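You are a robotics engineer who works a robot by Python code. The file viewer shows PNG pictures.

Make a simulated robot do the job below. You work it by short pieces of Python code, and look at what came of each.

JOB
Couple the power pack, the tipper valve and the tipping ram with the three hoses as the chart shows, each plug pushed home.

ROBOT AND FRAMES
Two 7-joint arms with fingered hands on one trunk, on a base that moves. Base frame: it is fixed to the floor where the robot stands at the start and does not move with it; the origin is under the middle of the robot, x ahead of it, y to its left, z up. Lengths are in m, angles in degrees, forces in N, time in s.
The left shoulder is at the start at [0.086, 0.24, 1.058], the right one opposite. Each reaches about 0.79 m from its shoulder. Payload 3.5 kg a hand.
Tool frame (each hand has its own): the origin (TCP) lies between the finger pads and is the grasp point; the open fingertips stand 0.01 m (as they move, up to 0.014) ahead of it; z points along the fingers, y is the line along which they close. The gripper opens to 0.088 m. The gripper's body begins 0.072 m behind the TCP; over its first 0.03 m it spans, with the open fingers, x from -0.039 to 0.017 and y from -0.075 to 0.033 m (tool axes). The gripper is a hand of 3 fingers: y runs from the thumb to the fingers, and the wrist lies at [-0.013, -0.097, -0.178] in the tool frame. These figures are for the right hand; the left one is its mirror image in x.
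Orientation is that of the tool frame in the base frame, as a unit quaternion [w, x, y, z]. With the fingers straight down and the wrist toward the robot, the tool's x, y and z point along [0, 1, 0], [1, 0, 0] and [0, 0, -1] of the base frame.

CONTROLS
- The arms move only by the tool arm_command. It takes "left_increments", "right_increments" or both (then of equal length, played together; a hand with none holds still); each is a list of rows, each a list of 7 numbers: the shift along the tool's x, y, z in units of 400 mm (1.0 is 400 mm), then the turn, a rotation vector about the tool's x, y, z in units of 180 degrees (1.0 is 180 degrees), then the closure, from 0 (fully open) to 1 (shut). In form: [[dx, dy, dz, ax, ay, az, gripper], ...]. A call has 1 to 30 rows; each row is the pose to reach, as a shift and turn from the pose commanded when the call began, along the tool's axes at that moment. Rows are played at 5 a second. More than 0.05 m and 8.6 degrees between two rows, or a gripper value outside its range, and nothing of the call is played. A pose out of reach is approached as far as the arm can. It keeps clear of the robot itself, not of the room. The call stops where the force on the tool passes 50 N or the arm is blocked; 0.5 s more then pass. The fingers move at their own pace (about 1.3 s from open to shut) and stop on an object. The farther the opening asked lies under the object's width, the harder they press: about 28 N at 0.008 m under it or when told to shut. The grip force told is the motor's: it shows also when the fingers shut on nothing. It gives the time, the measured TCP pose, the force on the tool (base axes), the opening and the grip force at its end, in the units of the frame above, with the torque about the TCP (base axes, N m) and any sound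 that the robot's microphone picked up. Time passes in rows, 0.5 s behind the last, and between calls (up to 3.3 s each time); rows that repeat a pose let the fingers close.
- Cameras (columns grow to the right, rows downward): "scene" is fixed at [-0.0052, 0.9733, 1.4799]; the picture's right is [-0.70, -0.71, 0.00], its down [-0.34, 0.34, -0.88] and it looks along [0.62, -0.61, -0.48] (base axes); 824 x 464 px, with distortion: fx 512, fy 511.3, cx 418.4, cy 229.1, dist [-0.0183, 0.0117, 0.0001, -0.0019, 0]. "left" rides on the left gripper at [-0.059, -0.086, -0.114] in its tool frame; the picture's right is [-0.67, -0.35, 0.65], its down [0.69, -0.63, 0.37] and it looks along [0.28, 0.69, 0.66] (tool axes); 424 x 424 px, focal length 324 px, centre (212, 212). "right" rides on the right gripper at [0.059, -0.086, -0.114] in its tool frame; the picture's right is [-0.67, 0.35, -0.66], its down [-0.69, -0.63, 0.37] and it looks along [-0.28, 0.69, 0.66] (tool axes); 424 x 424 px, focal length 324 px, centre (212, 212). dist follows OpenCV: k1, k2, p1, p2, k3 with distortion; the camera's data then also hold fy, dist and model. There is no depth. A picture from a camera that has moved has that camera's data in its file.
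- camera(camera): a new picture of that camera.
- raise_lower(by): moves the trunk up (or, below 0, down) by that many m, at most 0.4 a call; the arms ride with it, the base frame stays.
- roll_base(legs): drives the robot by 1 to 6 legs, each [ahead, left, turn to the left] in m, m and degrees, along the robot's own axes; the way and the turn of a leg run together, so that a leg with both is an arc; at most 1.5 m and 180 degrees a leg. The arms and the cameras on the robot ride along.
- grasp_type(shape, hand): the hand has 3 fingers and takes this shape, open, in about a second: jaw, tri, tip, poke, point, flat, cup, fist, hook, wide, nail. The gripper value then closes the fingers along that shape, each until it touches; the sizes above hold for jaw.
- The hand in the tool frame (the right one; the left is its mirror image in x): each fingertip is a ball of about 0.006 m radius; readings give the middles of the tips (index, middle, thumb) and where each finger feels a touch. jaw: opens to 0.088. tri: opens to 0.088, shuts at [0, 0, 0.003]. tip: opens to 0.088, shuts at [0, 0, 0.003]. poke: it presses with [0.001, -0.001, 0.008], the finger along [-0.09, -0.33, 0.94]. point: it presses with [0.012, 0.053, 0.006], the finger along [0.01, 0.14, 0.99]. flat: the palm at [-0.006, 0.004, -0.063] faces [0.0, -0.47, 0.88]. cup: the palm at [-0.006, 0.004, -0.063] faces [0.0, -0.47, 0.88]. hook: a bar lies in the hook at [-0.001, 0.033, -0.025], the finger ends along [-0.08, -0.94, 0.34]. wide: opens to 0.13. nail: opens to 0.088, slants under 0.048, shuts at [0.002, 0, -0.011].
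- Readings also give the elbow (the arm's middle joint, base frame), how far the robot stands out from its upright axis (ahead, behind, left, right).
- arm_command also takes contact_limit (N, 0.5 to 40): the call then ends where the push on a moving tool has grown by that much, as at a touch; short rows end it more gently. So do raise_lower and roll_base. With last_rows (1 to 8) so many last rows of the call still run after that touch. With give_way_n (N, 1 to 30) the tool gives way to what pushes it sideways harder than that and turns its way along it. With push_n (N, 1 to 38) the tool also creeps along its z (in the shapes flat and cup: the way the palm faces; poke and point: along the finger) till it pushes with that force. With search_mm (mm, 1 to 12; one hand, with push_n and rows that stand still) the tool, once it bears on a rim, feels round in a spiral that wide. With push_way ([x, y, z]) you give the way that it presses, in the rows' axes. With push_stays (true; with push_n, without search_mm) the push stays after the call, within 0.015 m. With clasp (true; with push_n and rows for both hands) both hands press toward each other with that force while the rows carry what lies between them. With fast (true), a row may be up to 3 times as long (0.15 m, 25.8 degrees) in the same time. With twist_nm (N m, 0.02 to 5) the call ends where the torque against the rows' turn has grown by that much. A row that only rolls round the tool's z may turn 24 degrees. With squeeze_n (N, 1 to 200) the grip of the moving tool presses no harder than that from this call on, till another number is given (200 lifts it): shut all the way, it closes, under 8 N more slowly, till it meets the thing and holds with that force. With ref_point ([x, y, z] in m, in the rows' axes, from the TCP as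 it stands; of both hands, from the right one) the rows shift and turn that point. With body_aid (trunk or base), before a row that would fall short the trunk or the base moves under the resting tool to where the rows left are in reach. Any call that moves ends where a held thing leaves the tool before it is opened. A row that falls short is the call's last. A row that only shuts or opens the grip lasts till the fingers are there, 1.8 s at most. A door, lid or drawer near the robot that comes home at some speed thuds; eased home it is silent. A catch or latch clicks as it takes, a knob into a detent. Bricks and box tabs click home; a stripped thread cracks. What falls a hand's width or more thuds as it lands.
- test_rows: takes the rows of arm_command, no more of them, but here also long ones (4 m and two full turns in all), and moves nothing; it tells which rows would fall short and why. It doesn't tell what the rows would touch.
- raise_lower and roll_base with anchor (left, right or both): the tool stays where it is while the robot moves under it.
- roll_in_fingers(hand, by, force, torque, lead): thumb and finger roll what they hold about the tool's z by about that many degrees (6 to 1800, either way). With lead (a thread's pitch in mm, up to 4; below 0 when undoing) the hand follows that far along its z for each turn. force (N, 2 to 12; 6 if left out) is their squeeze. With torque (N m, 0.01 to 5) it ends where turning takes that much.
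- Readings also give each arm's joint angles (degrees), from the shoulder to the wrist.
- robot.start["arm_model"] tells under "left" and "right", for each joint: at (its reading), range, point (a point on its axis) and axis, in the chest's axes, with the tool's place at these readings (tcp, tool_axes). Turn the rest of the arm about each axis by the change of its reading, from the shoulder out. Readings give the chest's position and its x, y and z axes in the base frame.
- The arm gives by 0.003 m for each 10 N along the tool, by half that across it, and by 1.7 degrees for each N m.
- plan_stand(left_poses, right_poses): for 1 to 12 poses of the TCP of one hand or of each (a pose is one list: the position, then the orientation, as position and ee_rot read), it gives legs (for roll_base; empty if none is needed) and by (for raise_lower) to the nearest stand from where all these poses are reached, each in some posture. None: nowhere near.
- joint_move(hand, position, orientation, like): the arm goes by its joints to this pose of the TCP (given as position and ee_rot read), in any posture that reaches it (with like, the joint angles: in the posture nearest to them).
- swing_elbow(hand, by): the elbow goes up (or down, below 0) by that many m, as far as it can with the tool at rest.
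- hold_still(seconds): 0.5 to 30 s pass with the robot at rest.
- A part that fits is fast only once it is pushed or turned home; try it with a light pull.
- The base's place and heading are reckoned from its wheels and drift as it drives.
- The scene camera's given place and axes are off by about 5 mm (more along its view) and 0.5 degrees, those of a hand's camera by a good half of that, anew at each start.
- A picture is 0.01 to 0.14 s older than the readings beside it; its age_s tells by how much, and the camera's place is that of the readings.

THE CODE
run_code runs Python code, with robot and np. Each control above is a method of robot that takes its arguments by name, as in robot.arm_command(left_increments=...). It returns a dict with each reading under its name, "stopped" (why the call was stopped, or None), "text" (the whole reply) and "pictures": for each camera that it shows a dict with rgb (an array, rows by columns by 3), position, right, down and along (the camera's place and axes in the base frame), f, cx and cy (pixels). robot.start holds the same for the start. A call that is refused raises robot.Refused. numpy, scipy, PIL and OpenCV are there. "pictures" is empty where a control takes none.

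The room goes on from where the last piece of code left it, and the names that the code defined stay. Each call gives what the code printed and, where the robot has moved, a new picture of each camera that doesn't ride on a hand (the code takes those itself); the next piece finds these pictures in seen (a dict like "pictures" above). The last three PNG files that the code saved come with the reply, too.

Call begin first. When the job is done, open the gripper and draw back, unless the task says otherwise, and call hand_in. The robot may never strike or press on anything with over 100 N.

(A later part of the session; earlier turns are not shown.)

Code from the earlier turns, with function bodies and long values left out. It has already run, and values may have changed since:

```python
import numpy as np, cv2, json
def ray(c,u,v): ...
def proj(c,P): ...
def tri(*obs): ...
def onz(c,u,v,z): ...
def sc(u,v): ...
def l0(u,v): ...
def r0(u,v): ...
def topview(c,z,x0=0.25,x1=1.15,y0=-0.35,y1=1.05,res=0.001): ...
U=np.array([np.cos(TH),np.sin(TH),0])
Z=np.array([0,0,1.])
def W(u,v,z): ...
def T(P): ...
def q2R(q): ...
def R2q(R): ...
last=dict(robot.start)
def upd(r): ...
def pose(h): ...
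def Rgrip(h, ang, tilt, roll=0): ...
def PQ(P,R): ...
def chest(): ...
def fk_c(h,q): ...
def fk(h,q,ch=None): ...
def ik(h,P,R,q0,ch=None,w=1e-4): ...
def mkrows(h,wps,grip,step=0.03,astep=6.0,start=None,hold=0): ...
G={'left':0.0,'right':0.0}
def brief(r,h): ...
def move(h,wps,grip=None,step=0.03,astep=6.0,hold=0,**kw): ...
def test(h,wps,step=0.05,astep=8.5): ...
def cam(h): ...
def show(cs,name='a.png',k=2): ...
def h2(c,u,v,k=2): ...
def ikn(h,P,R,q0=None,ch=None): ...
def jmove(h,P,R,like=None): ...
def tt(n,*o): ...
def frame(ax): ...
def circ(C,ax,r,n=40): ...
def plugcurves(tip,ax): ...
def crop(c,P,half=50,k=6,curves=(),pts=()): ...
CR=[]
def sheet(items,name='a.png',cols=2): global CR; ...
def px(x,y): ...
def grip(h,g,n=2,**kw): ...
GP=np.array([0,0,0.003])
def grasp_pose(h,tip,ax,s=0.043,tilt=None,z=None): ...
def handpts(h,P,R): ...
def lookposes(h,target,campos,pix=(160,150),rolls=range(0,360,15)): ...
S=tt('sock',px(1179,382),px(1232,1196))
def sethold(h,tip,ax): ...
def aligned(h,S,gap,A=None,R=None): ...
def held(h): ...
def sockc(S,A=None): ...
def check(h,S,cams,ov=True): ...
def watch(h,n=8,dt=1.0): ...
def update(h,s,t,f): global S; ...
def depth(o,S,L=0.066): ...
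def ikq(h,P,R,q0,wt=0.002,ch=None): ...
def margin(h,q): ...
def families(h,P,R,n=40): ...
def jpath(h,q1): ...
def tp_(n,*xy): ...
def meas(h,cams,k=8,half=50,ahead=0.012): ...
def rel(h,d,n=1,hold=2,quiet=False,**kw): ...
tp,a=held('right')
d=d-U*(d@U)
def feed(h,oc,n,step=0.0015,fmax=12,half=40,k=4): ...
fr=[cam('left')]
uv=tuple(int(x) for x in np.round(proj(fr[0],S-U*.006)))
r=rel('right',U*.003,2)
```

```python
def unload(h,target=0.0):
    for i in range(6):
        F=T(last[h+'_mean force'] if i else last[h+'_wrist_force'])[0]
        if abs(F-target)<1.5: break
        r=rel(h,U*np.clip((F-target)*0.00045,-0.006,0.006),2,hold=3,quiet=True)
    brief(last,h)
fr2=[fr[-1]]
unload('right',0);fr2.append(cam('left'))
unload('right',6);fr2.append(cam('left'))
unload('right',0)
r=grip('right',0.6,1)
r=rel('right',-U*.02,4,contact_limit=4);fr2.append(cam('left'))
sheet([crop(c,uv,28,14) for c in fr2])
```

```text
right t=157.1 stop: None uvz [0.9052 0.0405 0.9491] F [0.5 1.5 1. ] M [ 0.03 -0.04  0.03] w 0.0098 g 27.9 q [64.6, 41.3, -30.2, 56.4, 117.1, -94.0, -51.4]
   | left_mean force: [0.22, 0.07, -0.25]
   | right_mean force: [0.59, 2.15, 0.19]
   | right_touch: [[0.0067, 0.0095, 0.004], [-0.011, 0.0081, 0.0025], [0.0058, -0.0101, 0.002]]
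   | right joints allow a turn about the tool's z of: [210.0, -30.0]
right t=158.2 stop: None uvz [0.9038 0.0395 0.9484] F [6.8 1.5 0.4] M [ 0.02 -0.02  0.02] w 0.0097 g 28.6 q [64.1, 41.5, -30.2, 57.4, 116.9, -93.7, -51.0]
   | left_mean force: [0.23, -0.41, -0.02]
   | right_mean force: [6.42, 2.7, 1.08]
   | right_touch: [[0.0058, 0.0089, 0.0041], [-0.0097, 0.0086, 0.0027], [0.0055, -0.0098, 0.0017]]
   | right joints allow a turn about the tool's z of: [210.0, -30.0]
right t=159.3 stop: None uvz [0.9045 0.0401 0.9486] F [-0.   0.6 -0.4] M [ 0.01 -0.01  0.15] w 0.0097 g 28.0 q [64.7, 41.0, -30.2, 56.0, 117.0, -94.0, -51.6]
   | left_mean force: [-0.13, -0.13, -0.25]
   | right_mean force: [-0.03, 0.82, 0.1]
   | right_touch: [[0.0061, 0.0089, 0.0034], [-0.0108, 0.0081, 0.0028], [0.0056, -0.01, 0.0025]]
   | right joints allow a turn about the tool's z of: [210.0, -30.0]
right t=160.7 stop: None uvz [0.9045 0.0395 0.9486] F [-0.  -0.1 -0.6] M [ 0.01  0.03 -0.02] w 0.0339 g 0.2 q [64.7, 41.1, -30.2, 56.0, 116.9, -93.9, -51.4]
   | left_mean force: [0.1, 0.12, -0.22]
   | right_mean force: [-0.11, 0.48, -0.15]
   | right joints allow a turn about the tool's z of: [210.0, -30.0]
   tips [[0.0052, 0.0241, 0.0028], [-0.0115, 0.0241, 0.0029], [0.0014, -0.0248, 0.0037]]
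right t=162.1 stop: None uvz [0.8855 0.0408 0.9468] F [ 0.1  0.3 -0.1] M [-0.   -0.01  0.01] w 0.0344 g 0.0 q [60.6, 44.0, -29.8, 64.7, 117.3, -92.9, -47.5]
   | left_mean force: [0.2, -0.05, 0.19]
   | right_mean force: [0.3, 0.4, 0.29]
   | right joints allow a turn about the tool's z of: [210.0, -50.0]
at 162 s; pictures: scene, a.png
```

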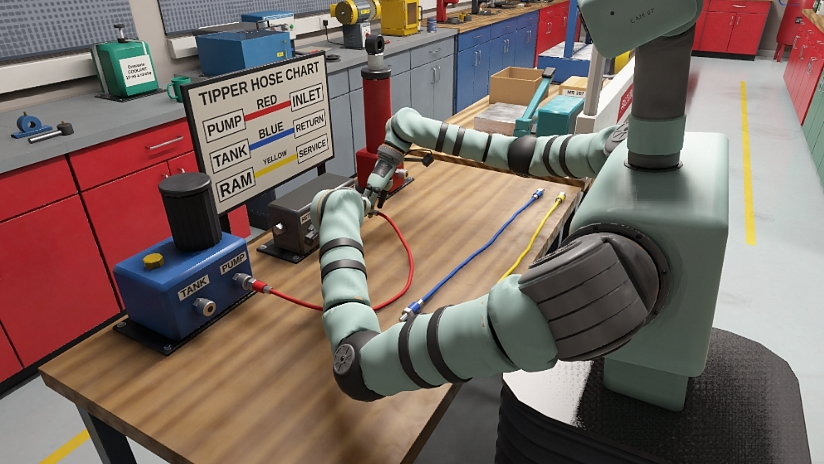

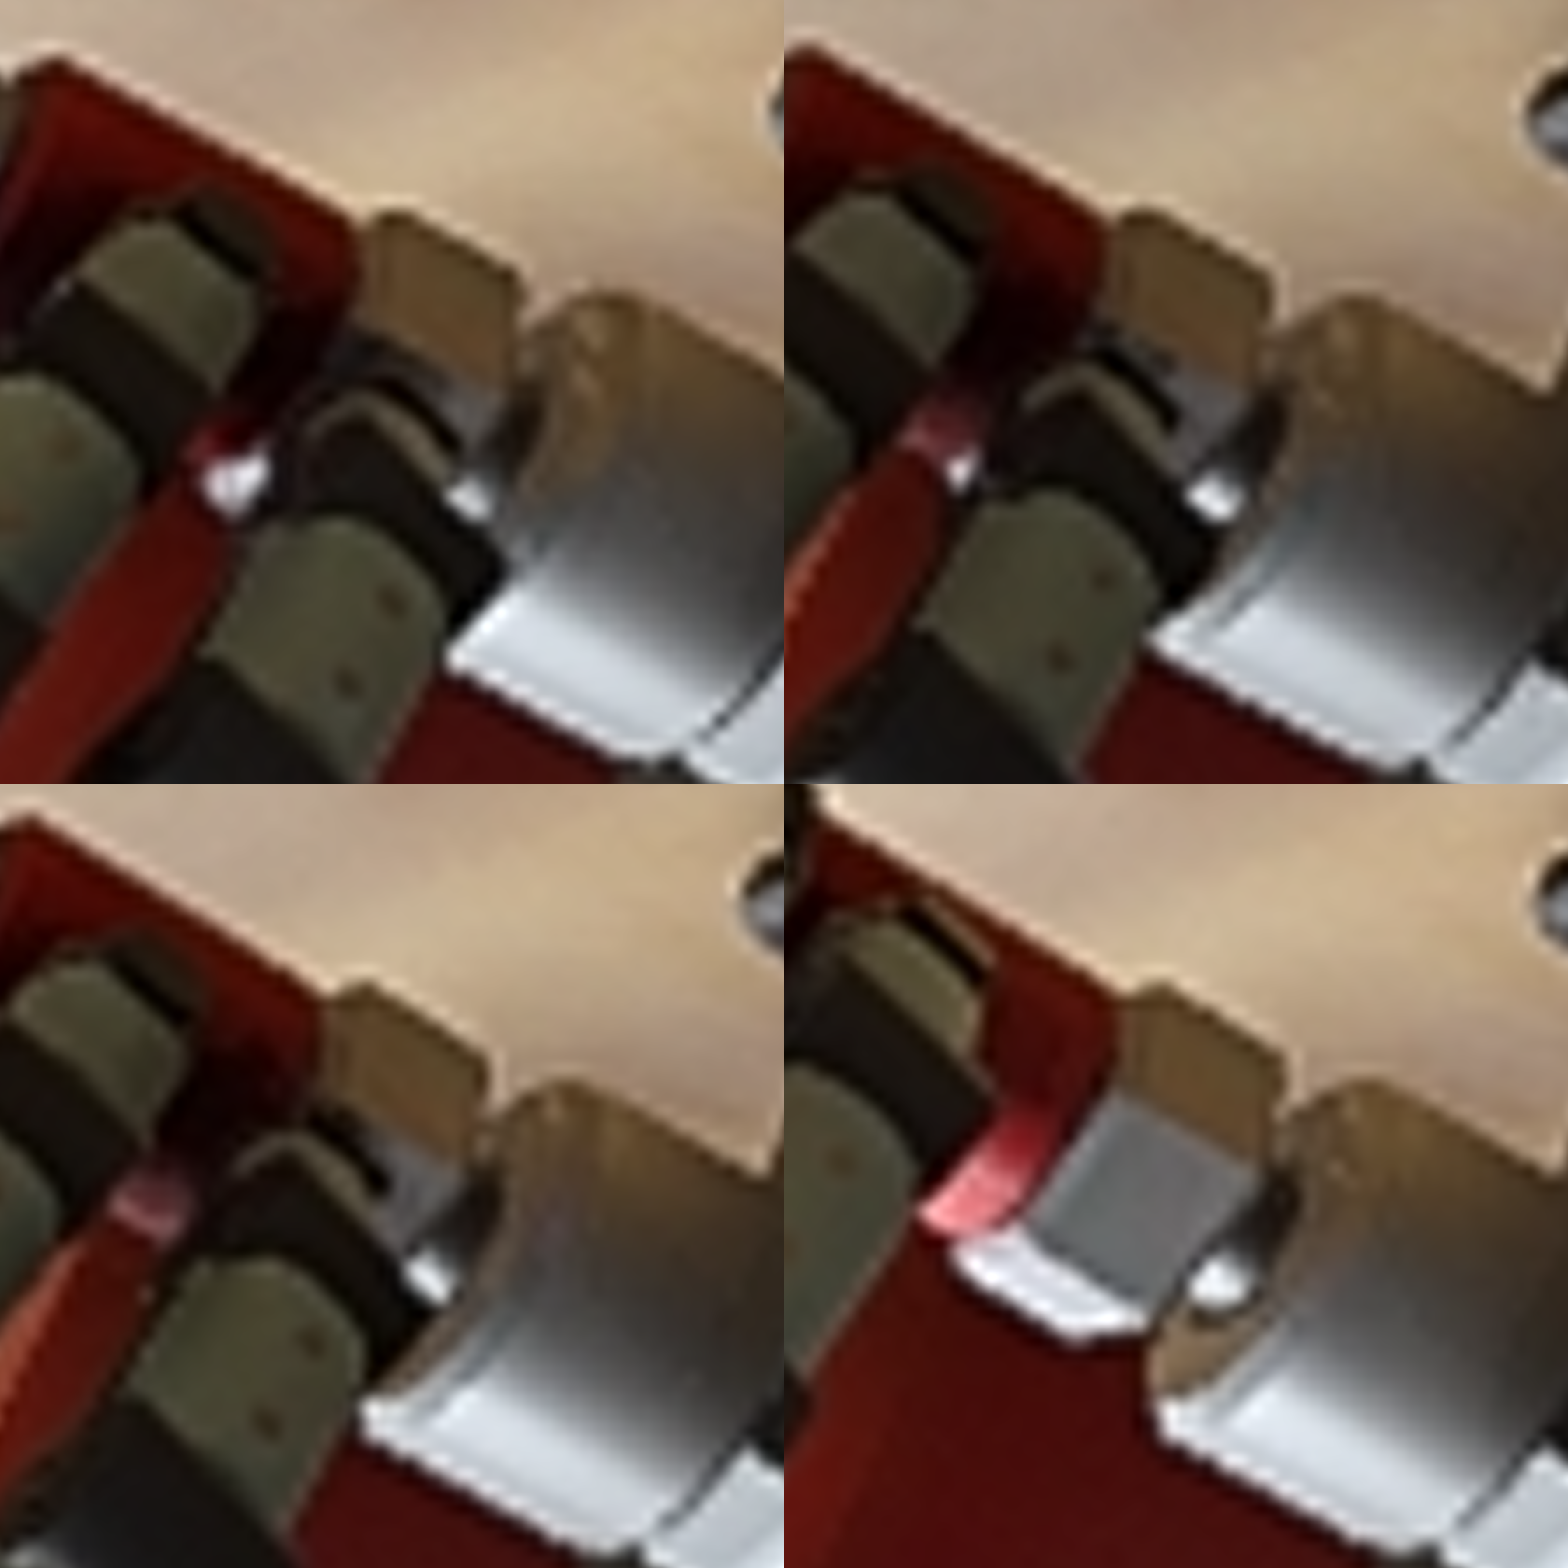

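```python
r=rel('right',U*.0115+Z*.001,3)
r=grip('right',1.0,2,squeeze_n=25)
fr=[cam('left')]
for i in range(9):
    r=rel('right',-U*.0015,quiet=True,hold=3);F=T(r['right_mean force'])
    print(i,T(r['right_position']),np.round(F,1),np.round(T(r['right_ft_torque']),2),[t[0] for t in r['right_fingertips']])
    fr.append(cam('left'))
    if F[0]>13: break
sheet([crop(c,uv,28,6) for c in fr],cols=5)
```

```text
right t=163.4 stop: None uvz [0.8971 0.0395 0.9493] F [-0.7 -0.6 -0.9] M [ 0.01  0.04 -0.01] w 0.0344 g 0.1 q [63.1, 42.2, -30.0, 59.6, 117.3, -93.7, -49.6]
   | left_mean force: [-0.28, 0.55, -0.08]
   | right_mean force: [0.41, -0.37, 0.19]
   | right joints allow a turn about the tool's z of: [210.0, -40.0]
right t=164.9 stop: None uvz [0.897  0.0391 0.949 ] F [-3.3  0.8  0.4] M [-0.03  0.02  0.08] w 0.0124 g 25.1 q [63.0, 42.2, -30.0, 59.6, 117.3, -93.7, -49.6]
   | left_mean force: [0.04, 0.09, -0.11]
   | right_mean force: [0.01, -0.29, 0.02]
   | right_touch: [[0.0037, 0.0091, 0.0031], [-0.0093, 0.0081, 0.0031], [-0.0003, -0.0109, 0.0024]]
   | right joints allow a turn about the tool's z of: [210.0, -40.0]
   tips [[0.004, 0.0113, 0.0031], [-0.0089, 0.0119, 0.0029], [0.0003, -0.0137, 0.002]]
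0 [0.8966 0.0391 0.9493] [ 3.2 -0.1 -0. ] [ 0.03  0.03 -0.03] [0.0047, -0.0084, 0.0003]
1 [0.8953 0.0406 0.9484] [ 8.1 -1.2 -0.1] [-0.03 -0.03 -0.07] [0.0042, -0.0084, -0.0011]
2 [0.8937 0.0396 0.9475] [ 9.6 -0.3  0.3] [ 0.03 -0.01 -0.06] [0.0042, -0.0084, -0.0016]
3 [0.8917 0.0403 0.9474] [ 7.2  0.3 -0.2] [-0.   -0.01  0.03] [0.0042, -0.0084, -0.0004]
4 [0.8899 0.0395 0.9489] [ 7.   0.3 -0.1] [ 0.01 -0.01  0.03] [0.0042, -0.0084, -0.0004]
5 [0.8852 0.0407 0.9485] [-1.3  0.8 -0.2] [-0.01 -0.02 -0.02] [0.0047, -0.0077, 0.0019]
6 [0.8847 0.0405 0.9494] [ 0.1 -0.3 -0.3] [ 0.01 -0.02  0.  ] [0.0071, -0.0077, 0.0029]
7 [0.8834 0.039  0.9499] [ 0.1  0.  -0.1] [ 0.01 -0.   -0.02] [0.007, -0.0078, 0.0012]
8 [0.8808 0.0392 0.9505] [ 0.2 -0.3 -0.2] [ 0.02 -0.01  0.02] [0.007, -0.0078, 0.0012]
at 173 s; pictures: scene, a.png
```

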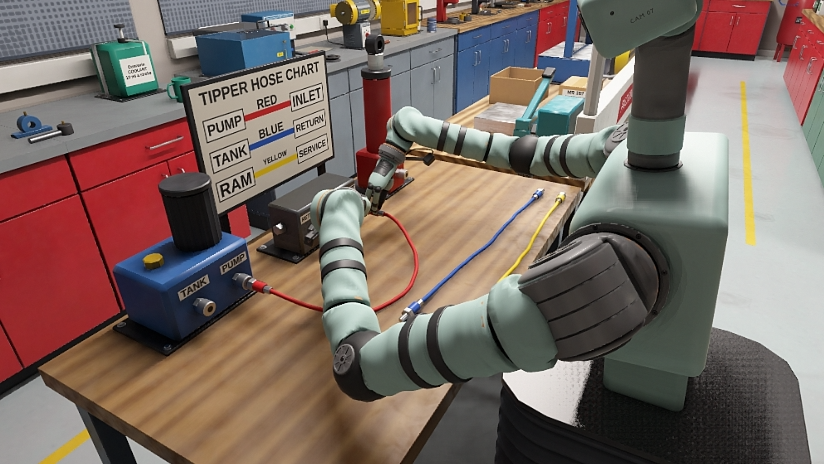

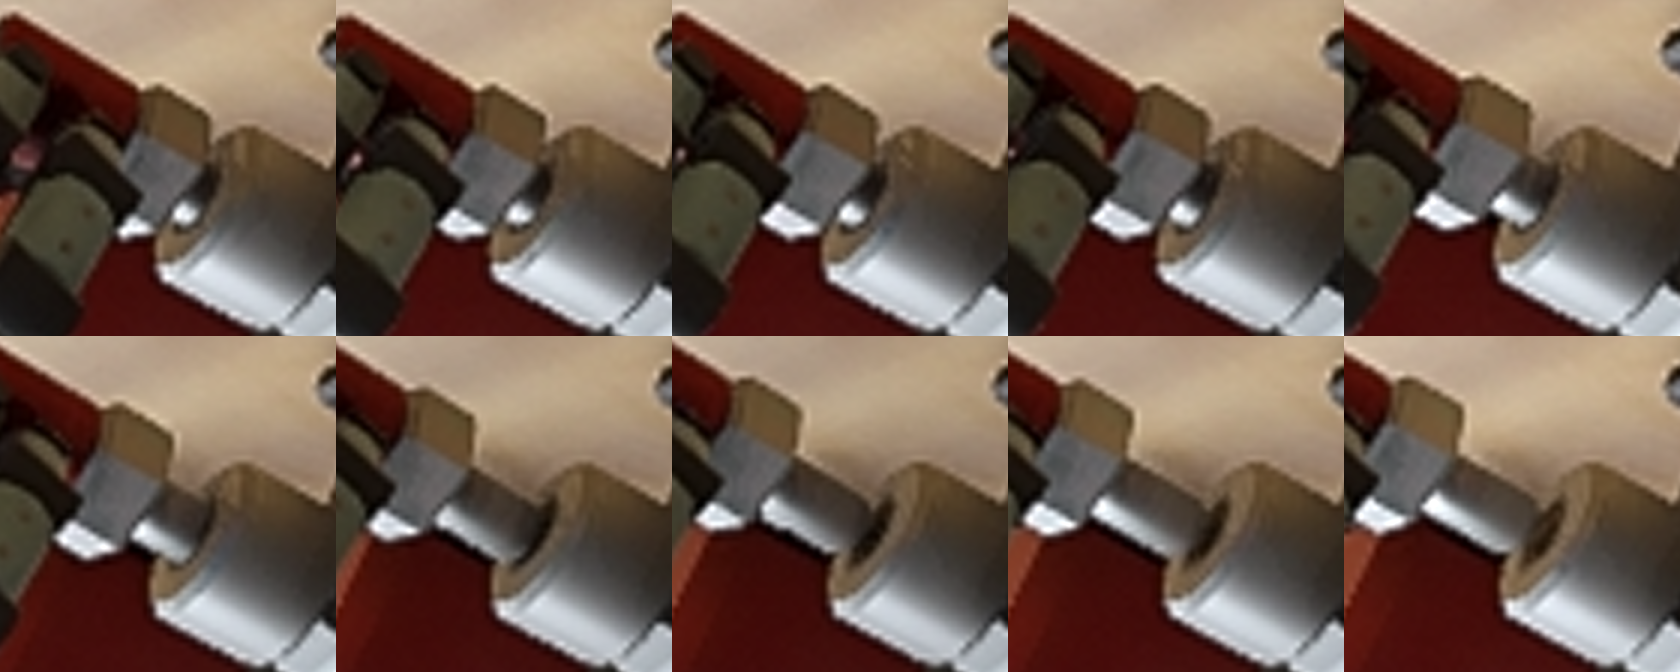

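```python
r=grip('right',1.0,2,squeeze_n=16)
r=upd(robot.hold_still(seconds=1.5))
cr=cam('right');cl=cam('left');meas('right',[cr,cl],k=10,half=40,ahead=0)
```

```text
right t=174.2 stop: None uvz [0.8808 0.0392 0.9505] F [ 0.3  1.1 -0.3] M [-0.01 -0.04  0.01] w 0.0107 g 17.1 q [60.2, 44.6, -29.7, 66.0, 117.6, -93.1, -46.8]
   | left_mean force: [-0.02, -0.03, 0.12]
   | right_mean force: [-0.21, -0.09, -0.06]
   | right_touch: [[0.0066, 0.0083, 0.004], [-0.0088, 0.0085, 0.0037], [0.0021, -0.0116, 0.0038]]
   | right joints allow a turn about the tool's z of: [210.0, -60.0]
   tips [[0.0059, 0.0118, 0.0036], [-0.0094, 0.0101, 0.003], [0.0017, -0.0139, 0.0036]]
at 176 s; pictures: scene, a.png
```

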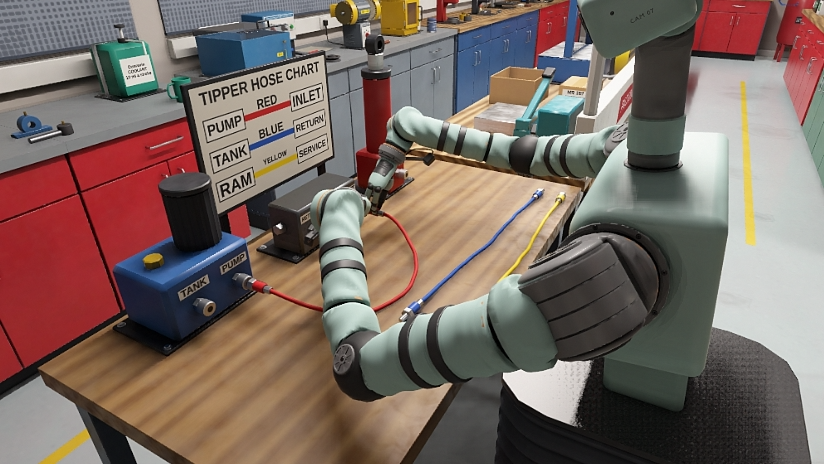

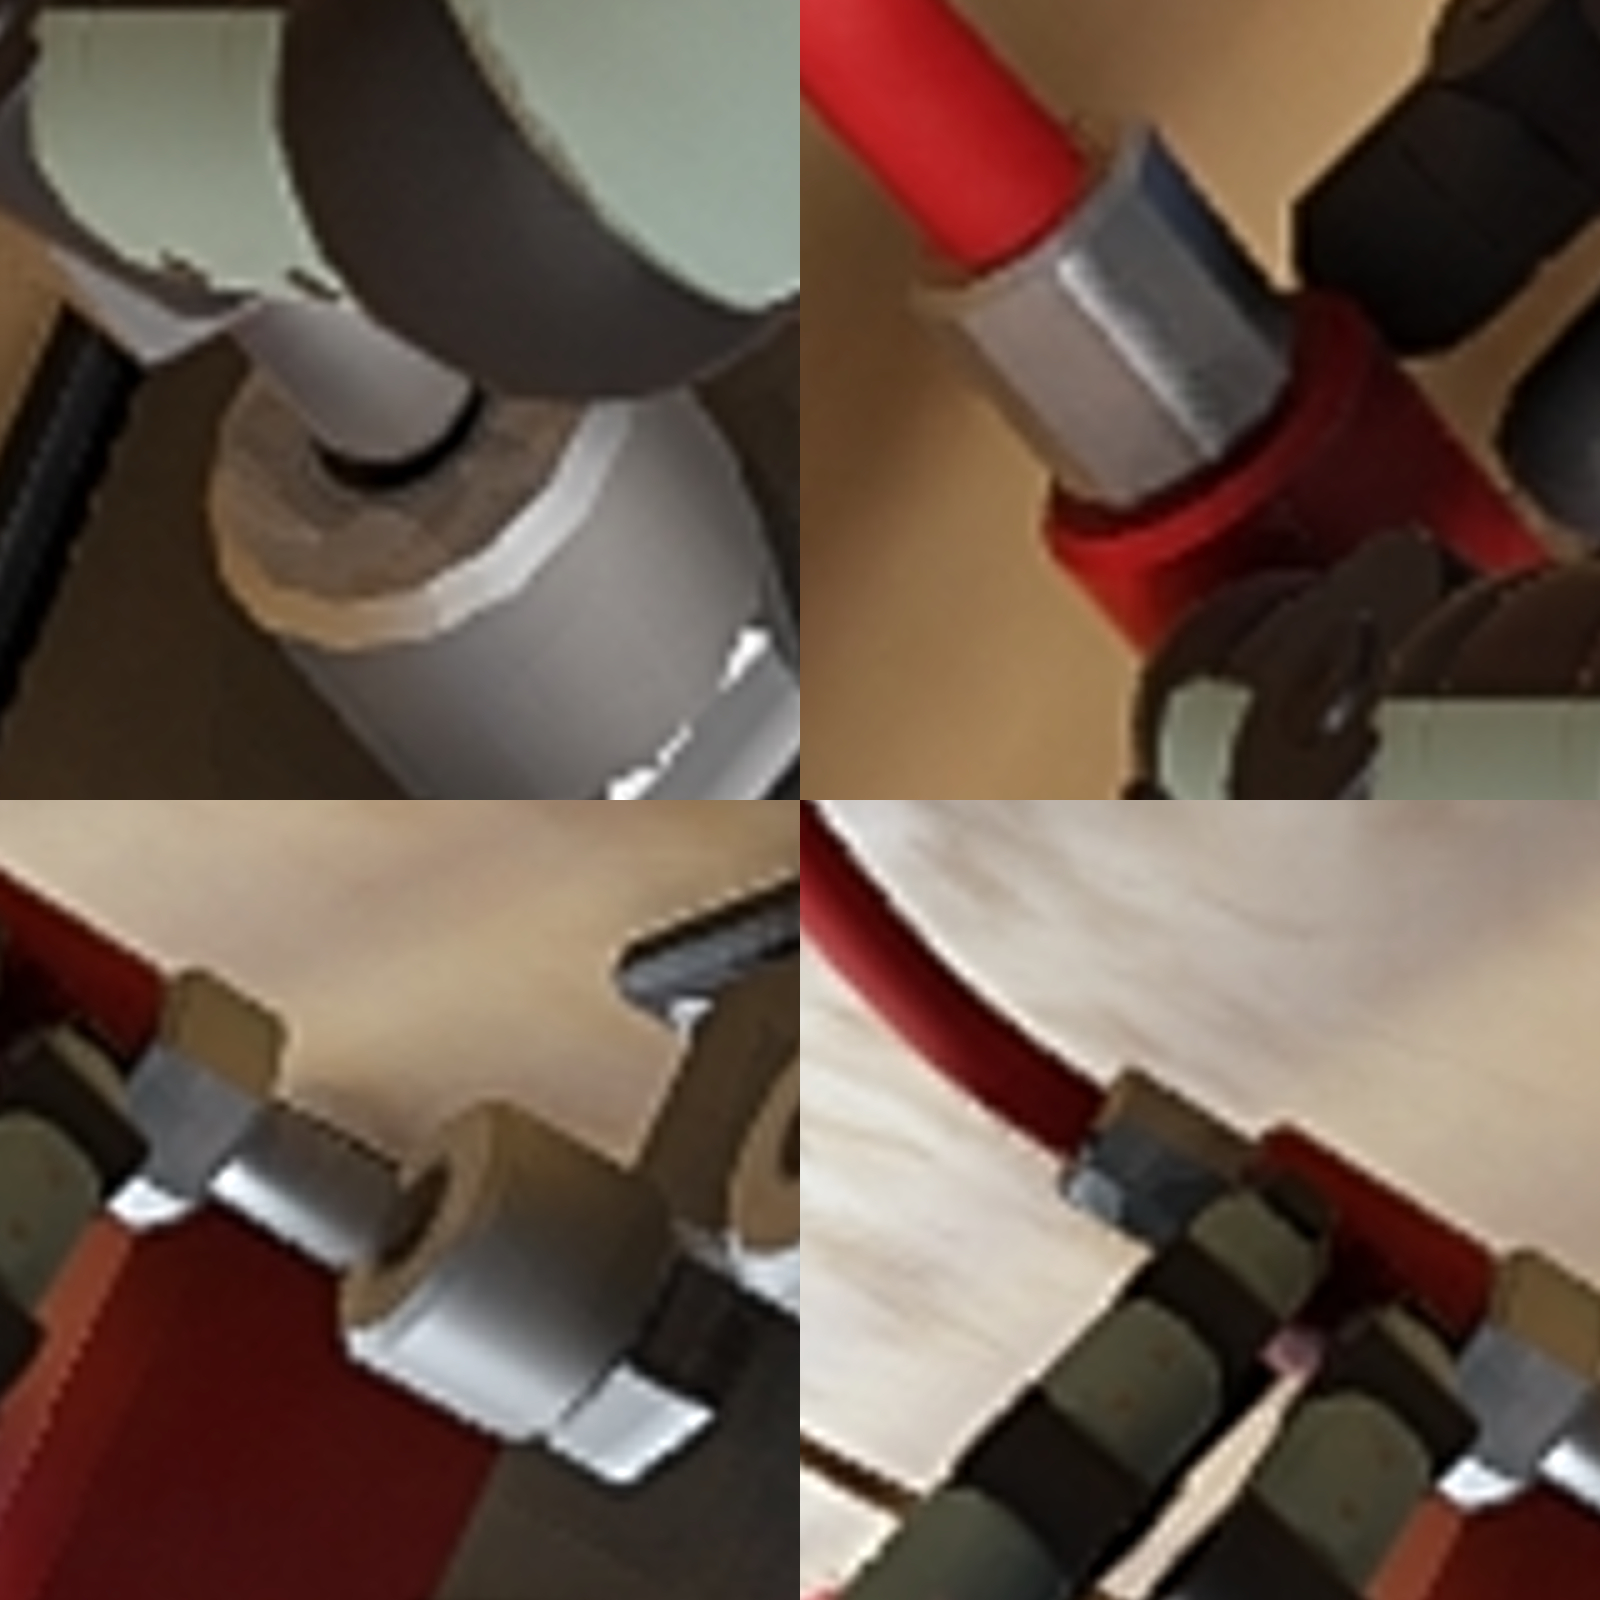

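```python
def up(c,k=5): return cv2.resize(cv2.cvtColor(c['rgb'],cv2.COLOR_RGB2GRAY),None,fx=k,fy=k,interpolation=cv2.INTER_CUBIC).astype(np.float32)
def mk_t(c,u,v,h,k=5):
    g=up(c,k);x,y=int(round(u*k)),int(round(v*k));return dict(t=g[y-h*k:y+h*k,x-h*k:x+h*k],x=x,y=y,h=h*k)
def trk(c,t,k=5,s=25):
    g=up(c,k);m=t['h']+s*k;res=cv2.matchTemplate(g[t['y']-m:t['y']+m,t['x']-m:t['x']+m],t['t'],cv2.TM_CCOEFF_NORMED)
    _,v,_,l=cv2.minMaxLoc(res);return (np.array(l)-s*k)/k,v
_,u1,v1=px(200,1010);_,u2,v2=px(600,1400)
th=mk_t(cl,u1,v1,6);ts=mk_t(cl,u2,v2,9)
dax=(proj(cl,S)-proj(cl,S-U*.02))/20
def dep(c):
    a,qa=trk(c,th);b,qb=trk(c,ts);return round(float((a-b)@dax/(dax@dax)),1),round(qa,2),round(qb,2)
fr=[]
def step(d,h='right',oc='left'):
    r=rel(h,U*d,quiet=True,hold=3);F=T(r[h+'_mean force']);c=cam(oc);fr.append(c)
    print(dep(c),np.round(F,1),np.round(T(r[h+'_ft_torque']),2),[t[0] for t in r[h+'_fingertips']]);return F
for i in range(8):
    F=step(.0015)
    if F[0]<-4:break
r=grip('right',1.0,2,squeeze_n=25)
for i in range(18):
    F=step(.0012)
    if F[0]<-16:break
sheet([crop(c,uv,28,4) for c in fr],cols=7)
```

```text
(1.9, 0.99, 1.0) [-0.2  0.2 -0. ] [-0.01  0.03  0.  ] [0.005, -0.009, 0.0007]
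(3.8, 0.99, 1.0) [-0.2  0.2  0. ] [ 0.03 -0.02 -0.01] [0.005, -0.009, 0.0007]
(4.7, 0.99, 1.0) [-0.3  0.1  0.1] [-0.03  0.02 -0.02] [0.005, -0.009, 0.0007]
(6.1, 0.99, 1.0) [-0.7  0.1  0. ] [-0.01  0.01 -0.04] [0.005, -0.009, 0.0007]
(6.9, 0.99, 0.99) [-2.8  0.1  0. ] [-0.    0.06 -0.02] [0.0058, -0.009, 0.0007]
(7.7, 0.99, 0.99) [-5.5  1.2 -0.3] [0.   0.   0.04] [0.0058, -0.009, 0.0006]
right t=181.9 stop: None uvz [0.8902 0.0396 0.9495] F [-4.1  1.3  1. ] M [0.02 0.02 0.  ] w 0.0114 g 25.0 q [62.0, 43.1, -29.8, 61.8, 117.6, -93.7, -48.7]
   | left_mean force: [-0.24, 0.21, 0.3]
   | right_mean force: [-5.37, -0.83, 0.05]
   | right_touch: [[0.0034, 0.008, 0.0033], [-0.008, 0.008, 0.0025], [-0.0001, -0.0116, 0.0035]]
   | right joints allow a turn about the tool's z of: [210.0, -40.0]
   tips [[0.0035, 0.0112, 0.0023], [-0.0083, 0.0118, 0.0027], [-0.0003, -0.0138, 0.0033]]
(7.6, 0.98, 0.99) [-6.1  0.9  0. ] [0.02 0.01 0.03] [0.0035, -0.0083, -0.0003]
(8.2, 0.98, 0.99) [-8.6  1.   0.1] [0.03 0.   0.  ] [0.0035, -0.0083, 0.0004]
(8.9, 0.98, 0.99) [-9.5  1.4  0.6] [0.03 0.03 0.  ] [0.0035, -0.0083, 0.0015]
(12.4, 0.97, 0.99) [-7.3  0.5  0.3] [ 0.01 -0.01 -0.03] [0.0035, -0.0083, 0.0015]
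(12.9, 0.97, 1.0) [-7.5  1.   0. ] [0.02 0.01 0.01] [0.0035, -0.0083, 0.0015]
(13.3, 0.97, 0.99) [-7.9  1.   0.2] [ 0.02  0.03 -0.06] [0.0035, -0.0083, 0.0005]
(13.9, 0.97, 0.99) [-11.    0.2   0.8] [ 0.03  0.03 -0.03] [0.0035, -0.0083, 0.0005]
(14.4, 0.98, 0.99) [-14.1   0.5   1.6] [ 0.01  0.04 -0.05] [0.0035, -0.0083, 0.0005]
(14.9, 0.97, 0.99) [-16.   -0.2   1.9] [-0.02  0.06  0.  ] [0.0035, -0.0083, 0.0004]
(14.6, 0.97, 0.99) [-16.1   0.2   1.8] [ 0.    0.05 -0.01] [0.0035, -0.0083, 0.0004]
at 191 s; pictures: scene, a.png
```

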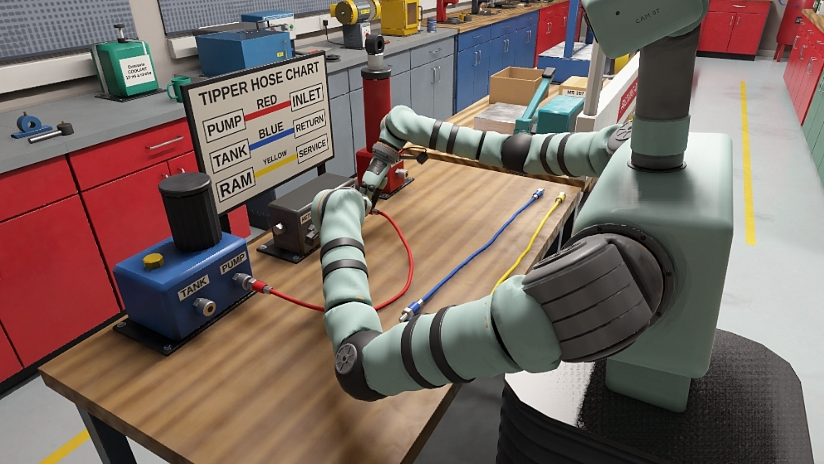

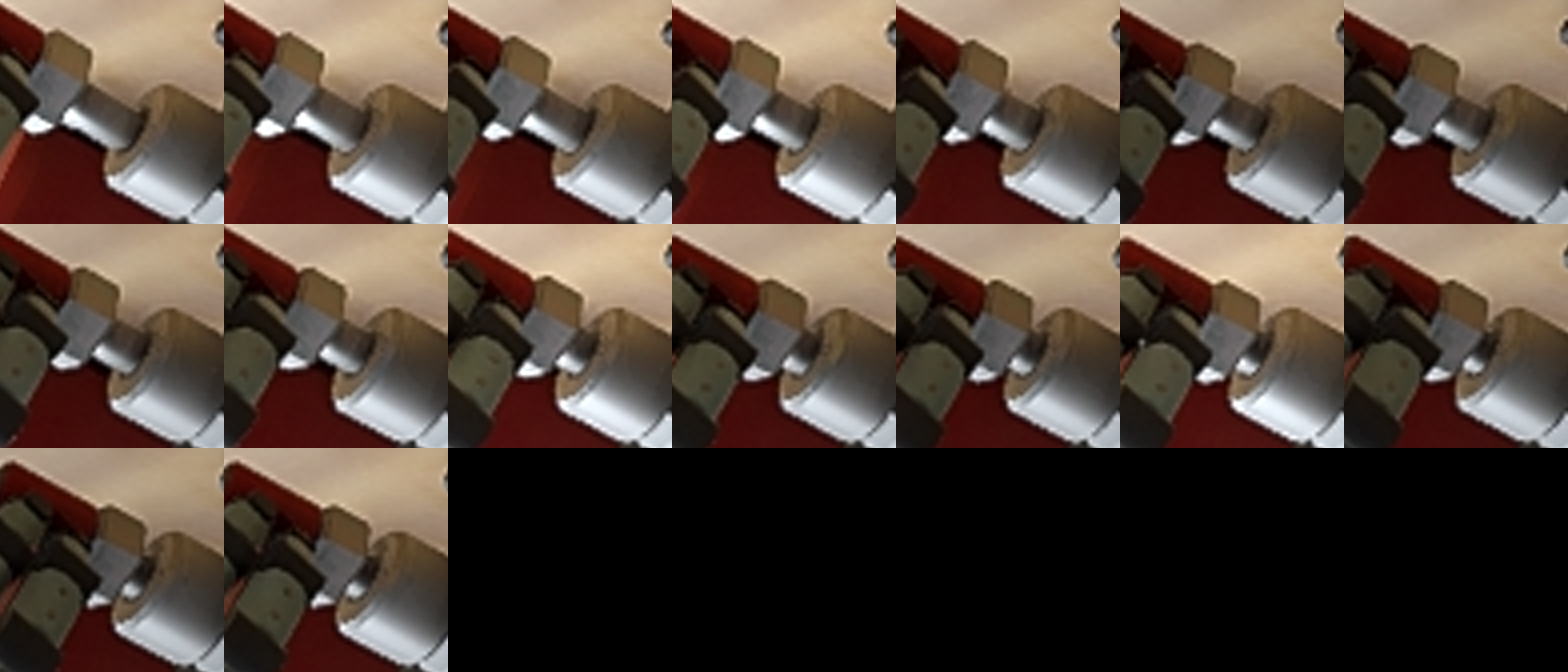

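```python
r=grip('right',1.0,2,squeeze_n=200)
for i in range(6):
    F=step(.0012)
print('unload')
for i in range(5):
    F=step(-.002)
    if F[0]>-1.5:break
```

```text
right t=191.5 stop: None uvz [0.8996 0.0393 0.9496] F [-13.1  -0.1   1.9] M [ 0.02  0.   -0.13] w 0.0107 g 28.6 q [64.2, 41.2, -29.9, 56.6, 117.3, -94.3, -50.9]
   | left_mean force: [-0.04, -0.33, -0.09]
   | right_mean force: [-14.31, -4.67, 2.21]
   | right_touch: [[0.0071, 0.008, 0.003], [-0.0097, 0.0082, 0.0025], [0.0015, -0.0111, 0.0034]]
   | right joints allow a turn about the tool's z of: [210.0, -30.0]
   tips [[0.0077, 0.0109, 0.0032], [-0.0104, 0.0125, 0.0025], [0.0004, -0.0146, 0.0019]]
(14.3, 0.97, 0.99) [-14.2  -0.7   1.1] [ 0.    0.04 -0.07] [0.0081, -0.0076, 0.0004]
(14.6, 0.97, 0.99) [-15.7  -1.6   1.6] [-0.03  0.04 -0.07] [0.0081, -0.0076, 0.0004]
(15.0, 0.96, 0.99) [-17.4  -1.9   2.6] [-0.03  0.07 -0.06] [0.0081, -0.0076, 0.0025]
(15.5, 0.96, 0.99) [-16.2  -1.3   2.8] [-0.05  0.05  0.03] [0.0071, -0.0076, 0.0031]
(15.5, 0.96, 0.99) [-16.5  -0.4   2.6] [-0.03  0.02  0.03] [0.0075, -0.0076, 0.0056]
(15.5, 0.96, 0.99) [-18.4   0.3   3. ] [-0.06  0.05  0.07] [0.0069, -0.0076, 0.0068]
unload
(15.5, 0.96, 0.99) [-14.   -1.    2.6] [-0.05  0.05  0.06] [0.0069, -0.0076, 0.0058]
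(15.3, 0.97, 0.99) [-9.3 -1.7  3.3] [-0.03  0.05  0.09] [0.0069, -0.0076, 0.0058]
(15.4, 0.97, 1.0) [-5.3 -1.3  1.5] [-0.03 -0.01  0.02] [0.0069, -0.0076, 0.0058]
(15.5, 0.97, 0.99) [-1.2 -0.5  1. ] [0.   0.01 0.08] [0.0052, -0.0097, 0.0034]
at 201 s; pictures: scene
```

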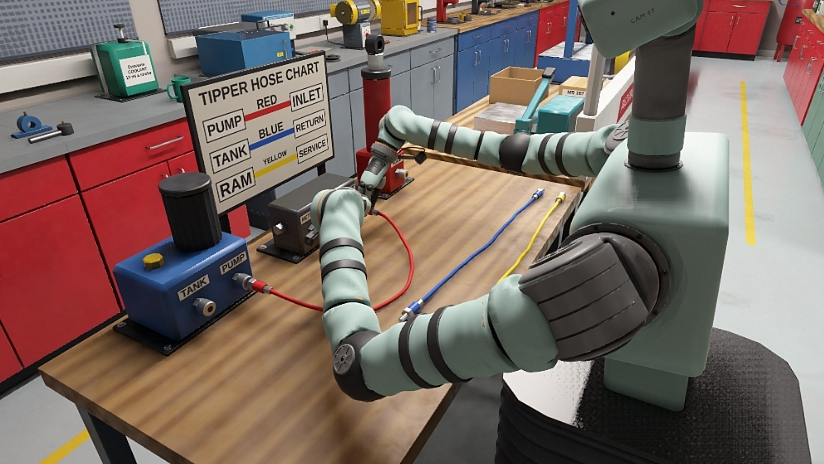

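```python
r=grip('right',0.6,1)
P,R=pose('right')
r=move('right',[(P+W(-.02,0,0),R),(P+W(-.03,-.005,.045),Rgrip('right',0,40))],step=0.01,astep=4,hold=1,contact_limit=6)
r=upd(robot.grasp_type(shape='tip',hand='right'));G['right']=0;brief(r,'right');print(r['right_fingertips'])
r=grip('right',0.6,1)
r=grip('right',0.8,1)
r=grip('right',0.6,1)
cr=cam('right');cl=cam('left');show([cr,cl]);print(dep(cl))
```

```text
right t=201.9 stop: None uvz [0.9035 0.0402 0.95  ] F [-0.1  0.  -0.4] M [ 0.03 -0.03 -0.01] w 0.0346 g 0.0 q [64.4, 41.1, -29.8, 56.5, 117.2, -94.3, -50.9]
   | left_mean force: [0.06, 0.31, 0.07]
   | right_mean force: [-0.58, -0.46, 0.4]
   | right joints allow a turn about the tool's z of: [210.0, -30.0]
   tips [[0.0052, 0.024, 0.0038], [-0.0104, 0.0245, 0.0022], [0.0008, -0.024, 0.0012]]
right t=205.0 stop: None uvz [0.8721 0.0327 0.9956] F [0.  0.  0.9] M [-0.01 -0.01  0.  ] w 0.0351 g 0.0 q [45.3, 50.4, -18.7, 93.3, 99.0, -73.3, -54.4]
   | right joints allow a turn about the tool's z of: [110.0, -210.0]
right t=205.9 stop: None uvz [0.873  0.0335 0.9945] F [ 1.1 -0.3  0.4] M [ 0.01 -0.    0.03] w 0.0826 g 0.0 q [45.3, 50.4, -18.7, 93.2, 99.1, -73.4, -54.4]
[[0.0006, 0.0484, 0.0022], [-0.008, -0.0036, -0.0355], [-0.0001, -0.0489, 0.0009]]
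right t=207.6 stop: None uvz [0.873  0.0335 0.9945] F [-1.4  0.6 -0.5] M [0.01 0.01 0.  ] w 0.0352 g 0.0 q [45.3, 50.4, -18.7, 93.2, 99.1, -73.4, -54.4]
   | left_mean force: [-0.03, 0.25, 0.04]
   | right_mean force: [0.0, 0.17, -0.25]
   | right joints allow a turn about the tool's z of: [110.0, -210.0]
   tips [[-0.0002, 0.0226, 0.003], [-0.0071, -0.0034, -0.0382], [-0.0001, -0.0241, 0.0016]]
right t=209.1 stop: None uvz [0.873  0.0335 0.9945] F [-1.1 -0.6 -0.2] M [ 0.02 -0.01  0.01] w 0.0186 g 0.0 q [45.3, 50.4, -18.7, 93.2, 99.1, -73.4, -54.4]
   | left_mean force: [-0.17, 0.24, -0.09]
   | right_mean force: [0.0, -0.14, -0.05]
   | right joints allow a turn about the tool's z of: [110.0, -210.0]
   tips [[-0.0002, 0.014, 0.0034], [-0.0071, -0.003, -0.0397], [0.0002, -0.0136, 0.0019]]
right t=209.8 stop: None uvz [0.873  0.0335 0.9945] F [ 0.8 -0.1  0.1] M [ 0.02 -0.01 -0.01] w 0.0341 g 0.0 q [45.3, 50.4, -18.7, 93.2, 99.1, -73.4, -54.4]
   | left_mean force: [-0.18, -0.29, 0.09]
   | right_mean force: [-0.24, 0.34, -0.09]
   | right joints allow a turn about the tool's z of: [110.0, -210.0]
   tips [[0.0, 0.0228, 0.0029], [-0.0078, -0.0032, -0.0391], [0.0003, -0.0231, 0.0023]]
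(15.4, 0.97, 1.0)
at 210 s; pictures: scene, a.png
```

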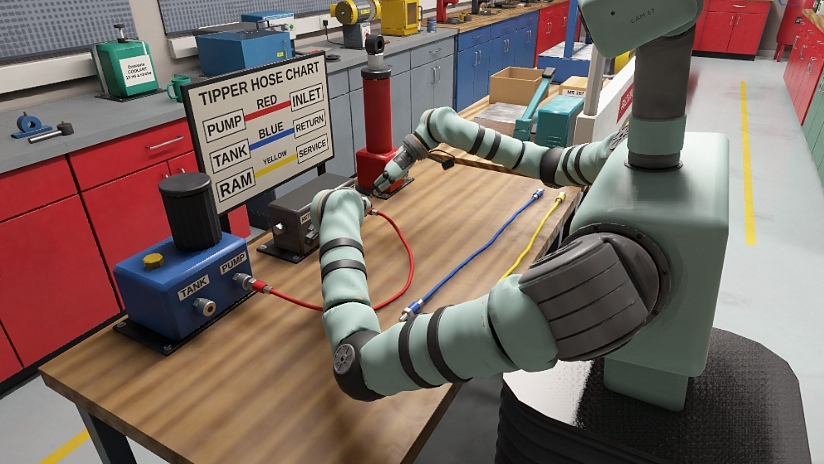

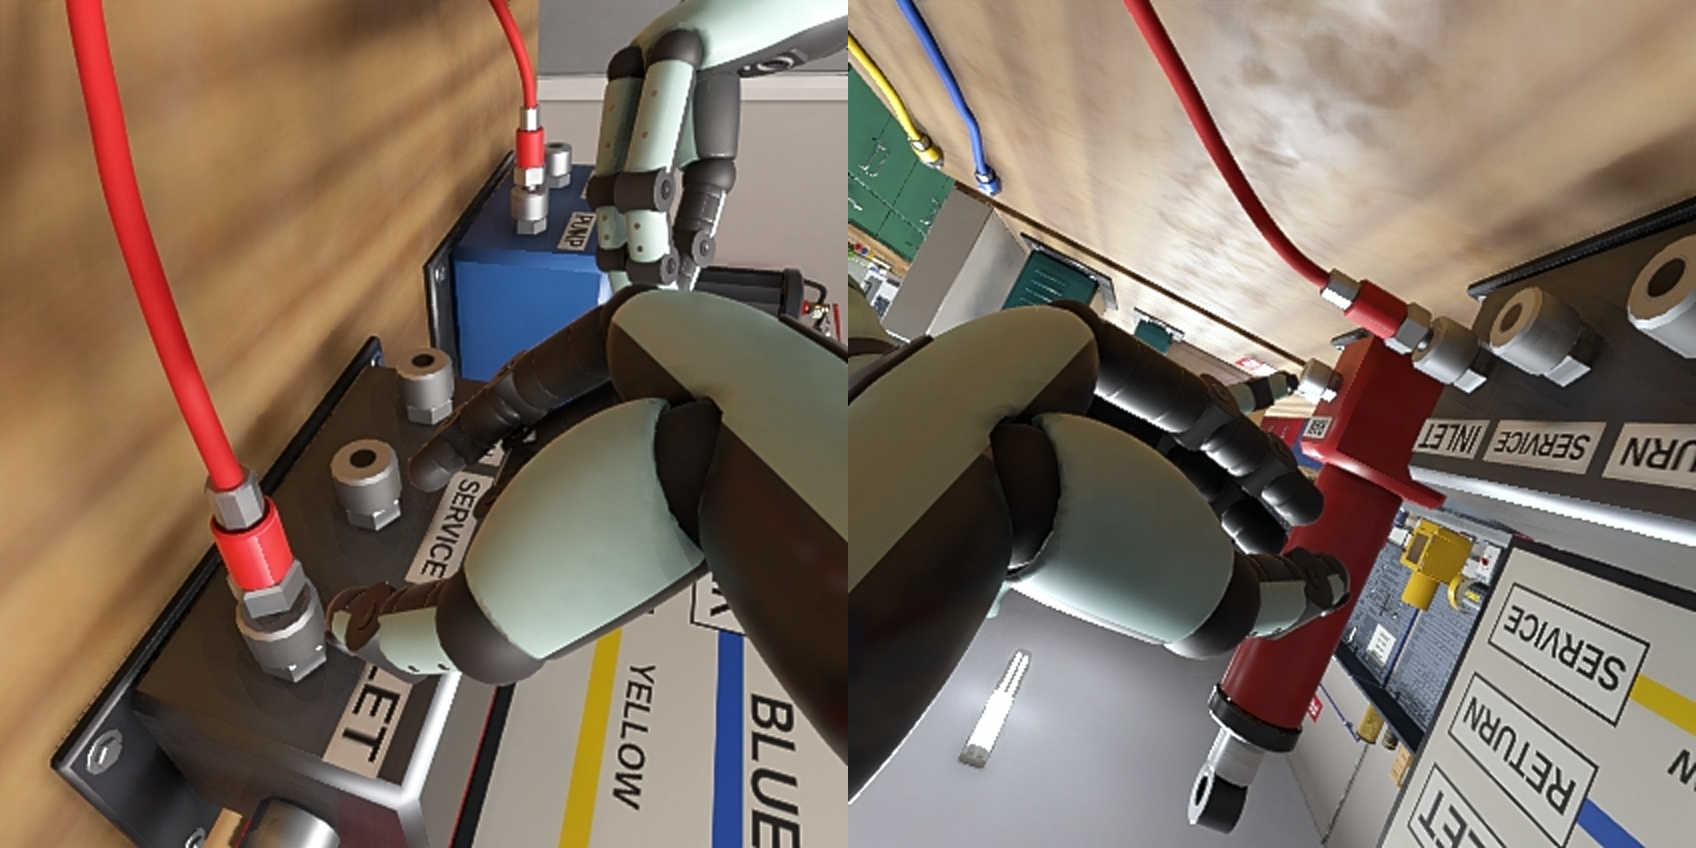

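```python
Rp=Rgrip('right',0,45);C=W(0.882,0.039,0.944)
r=move('right',[(C-Rp@GP+W(-.003,0,.025),Rp),(C-Rp@GP,Rp)],step=0.005,astep=4,hold=1,contact_limit=5)
cr=cam('right');cl=cam('left');P,R=pose('right')
sheet([crop(cr,P,66,6),crop(cl,P,44,9)[:1]+crop(cl,P,66,6)[1:]])
```

```text
right t=212.4 stop: None uvz [0.8811 0.0399 0.9462] F [-0.4 -0.7  0.5] M [ 0.03  0.01 -0.03] w 0.0346 g 0.0 q [39.9, 45.6, -18.6, 92.0, 91.0, -65.5, -63.2]
   | right joints allow a turn about the tool's z of: [90.0, -260.0]
at 212 s; pictures: scene, a.png
```

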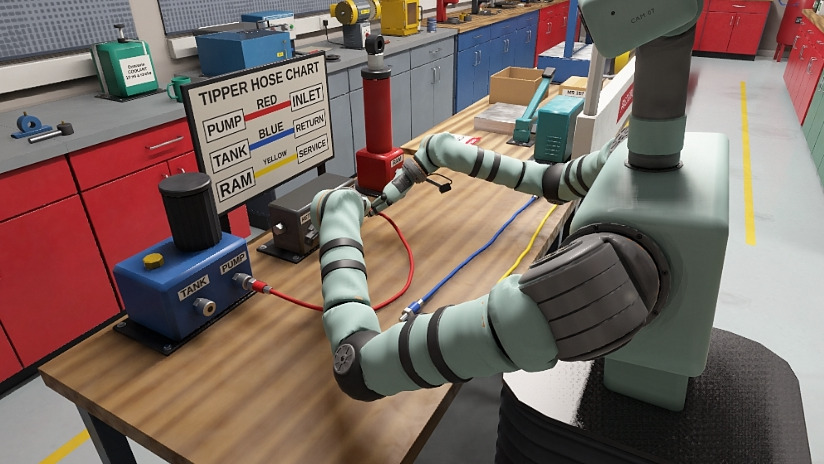

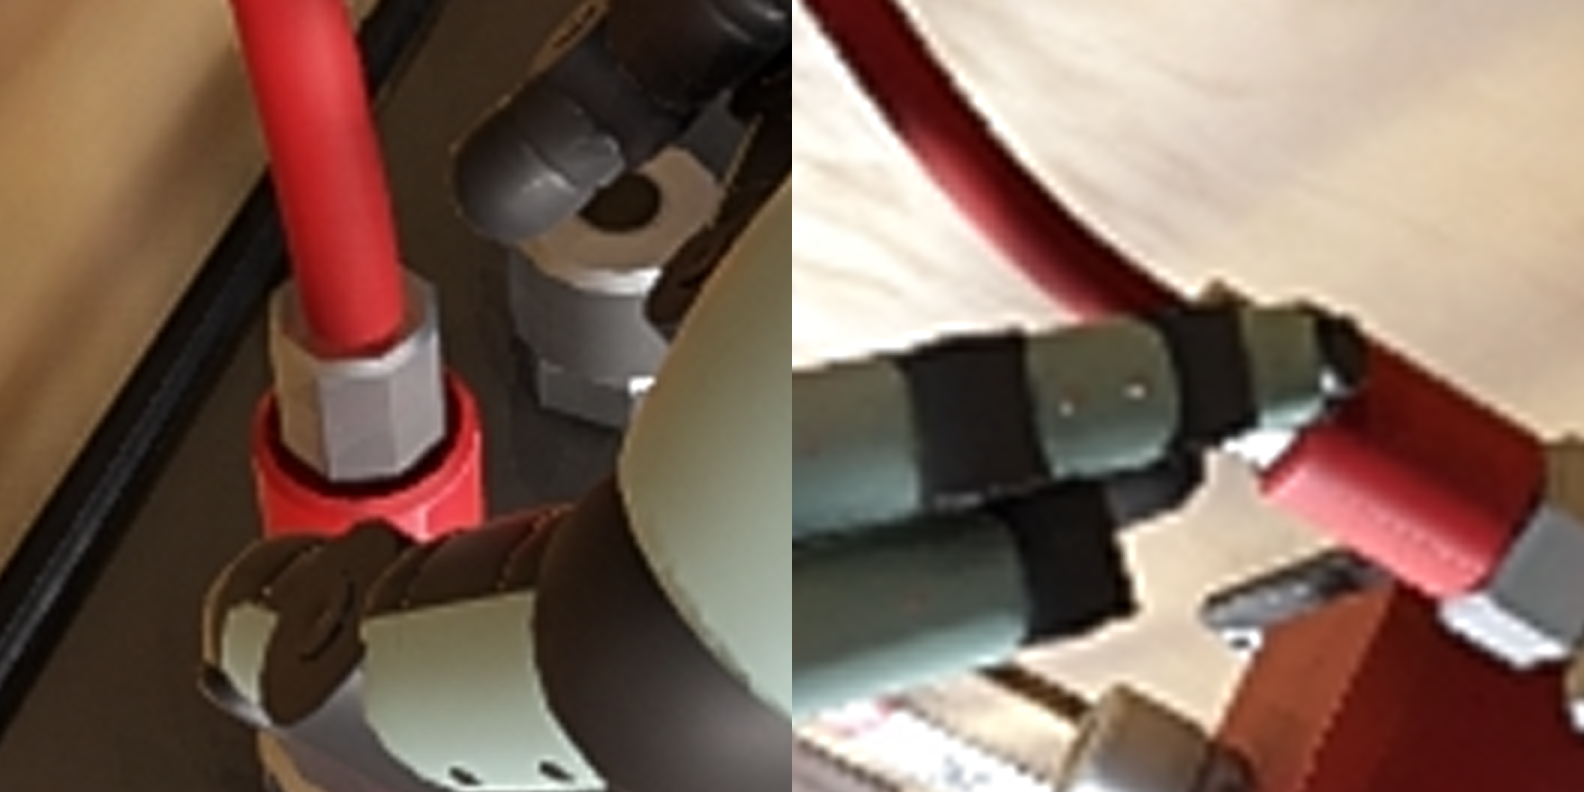

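```python
it=tt('index',px(512,190),(cl,CR[0][1][1]+22+(1305-792)/9,CR[0][1][2]+22+355/9))
fc=tt('sleeve rear',px(366,438),(cl,CR[0][1][1]+22+(1312-792)/9,CR[0][1][2]+22+410/9))
print(T(P+R@np.array(last['right_fingertips'][0])))
r=grip('right',1.0,3)
cl=cam('left');cr=cam('right');print(dep(cl));sheet([crop(cr,P,66,6),crop(cl,P,66,6)])
```

```text
index [0.8843 0.067  0.9457] [0.1 0.1]
sleeve rear [0.8923 0.0431 0.9419] [0.5 0.5]
[0.8832 0.0627 0.944 ]
right t=215.2 stop: stopped in row 3 (right hand): the held thing left the tool; the commanded pose is now the measured one uvz [0.8787 0.0449 0.9475] F [1.  6.7 2.5] M [ 0.05 -0.03  0.  ] w 0.0044 g 28.5 q [40.2, 45.4, -18.8, 92.3, 90.9, -65.5, -62.7]
   | left_mean force: [0.08, 0.01, 0.16]
   | right_mean force: [0.02, 0.82, 1.09]
   | right_touch: [[0.0026, -0.0016, -0.0009], -, -]
   | right joints allow a turn about the tool's z of: [90.0, -260.0]
   | stopped in row 3 (right hand): the held thing left the tool; the commanded pose is now the measured one
   tips [[0.0033, -0.0051, -0.0023], [-0.0063, -0.0025, -0.0483], [-0.003, 0.0067, -0.0053]]
(14.0, 0.98, 0.99)
at 215 s; pictures: scene, a.png
```

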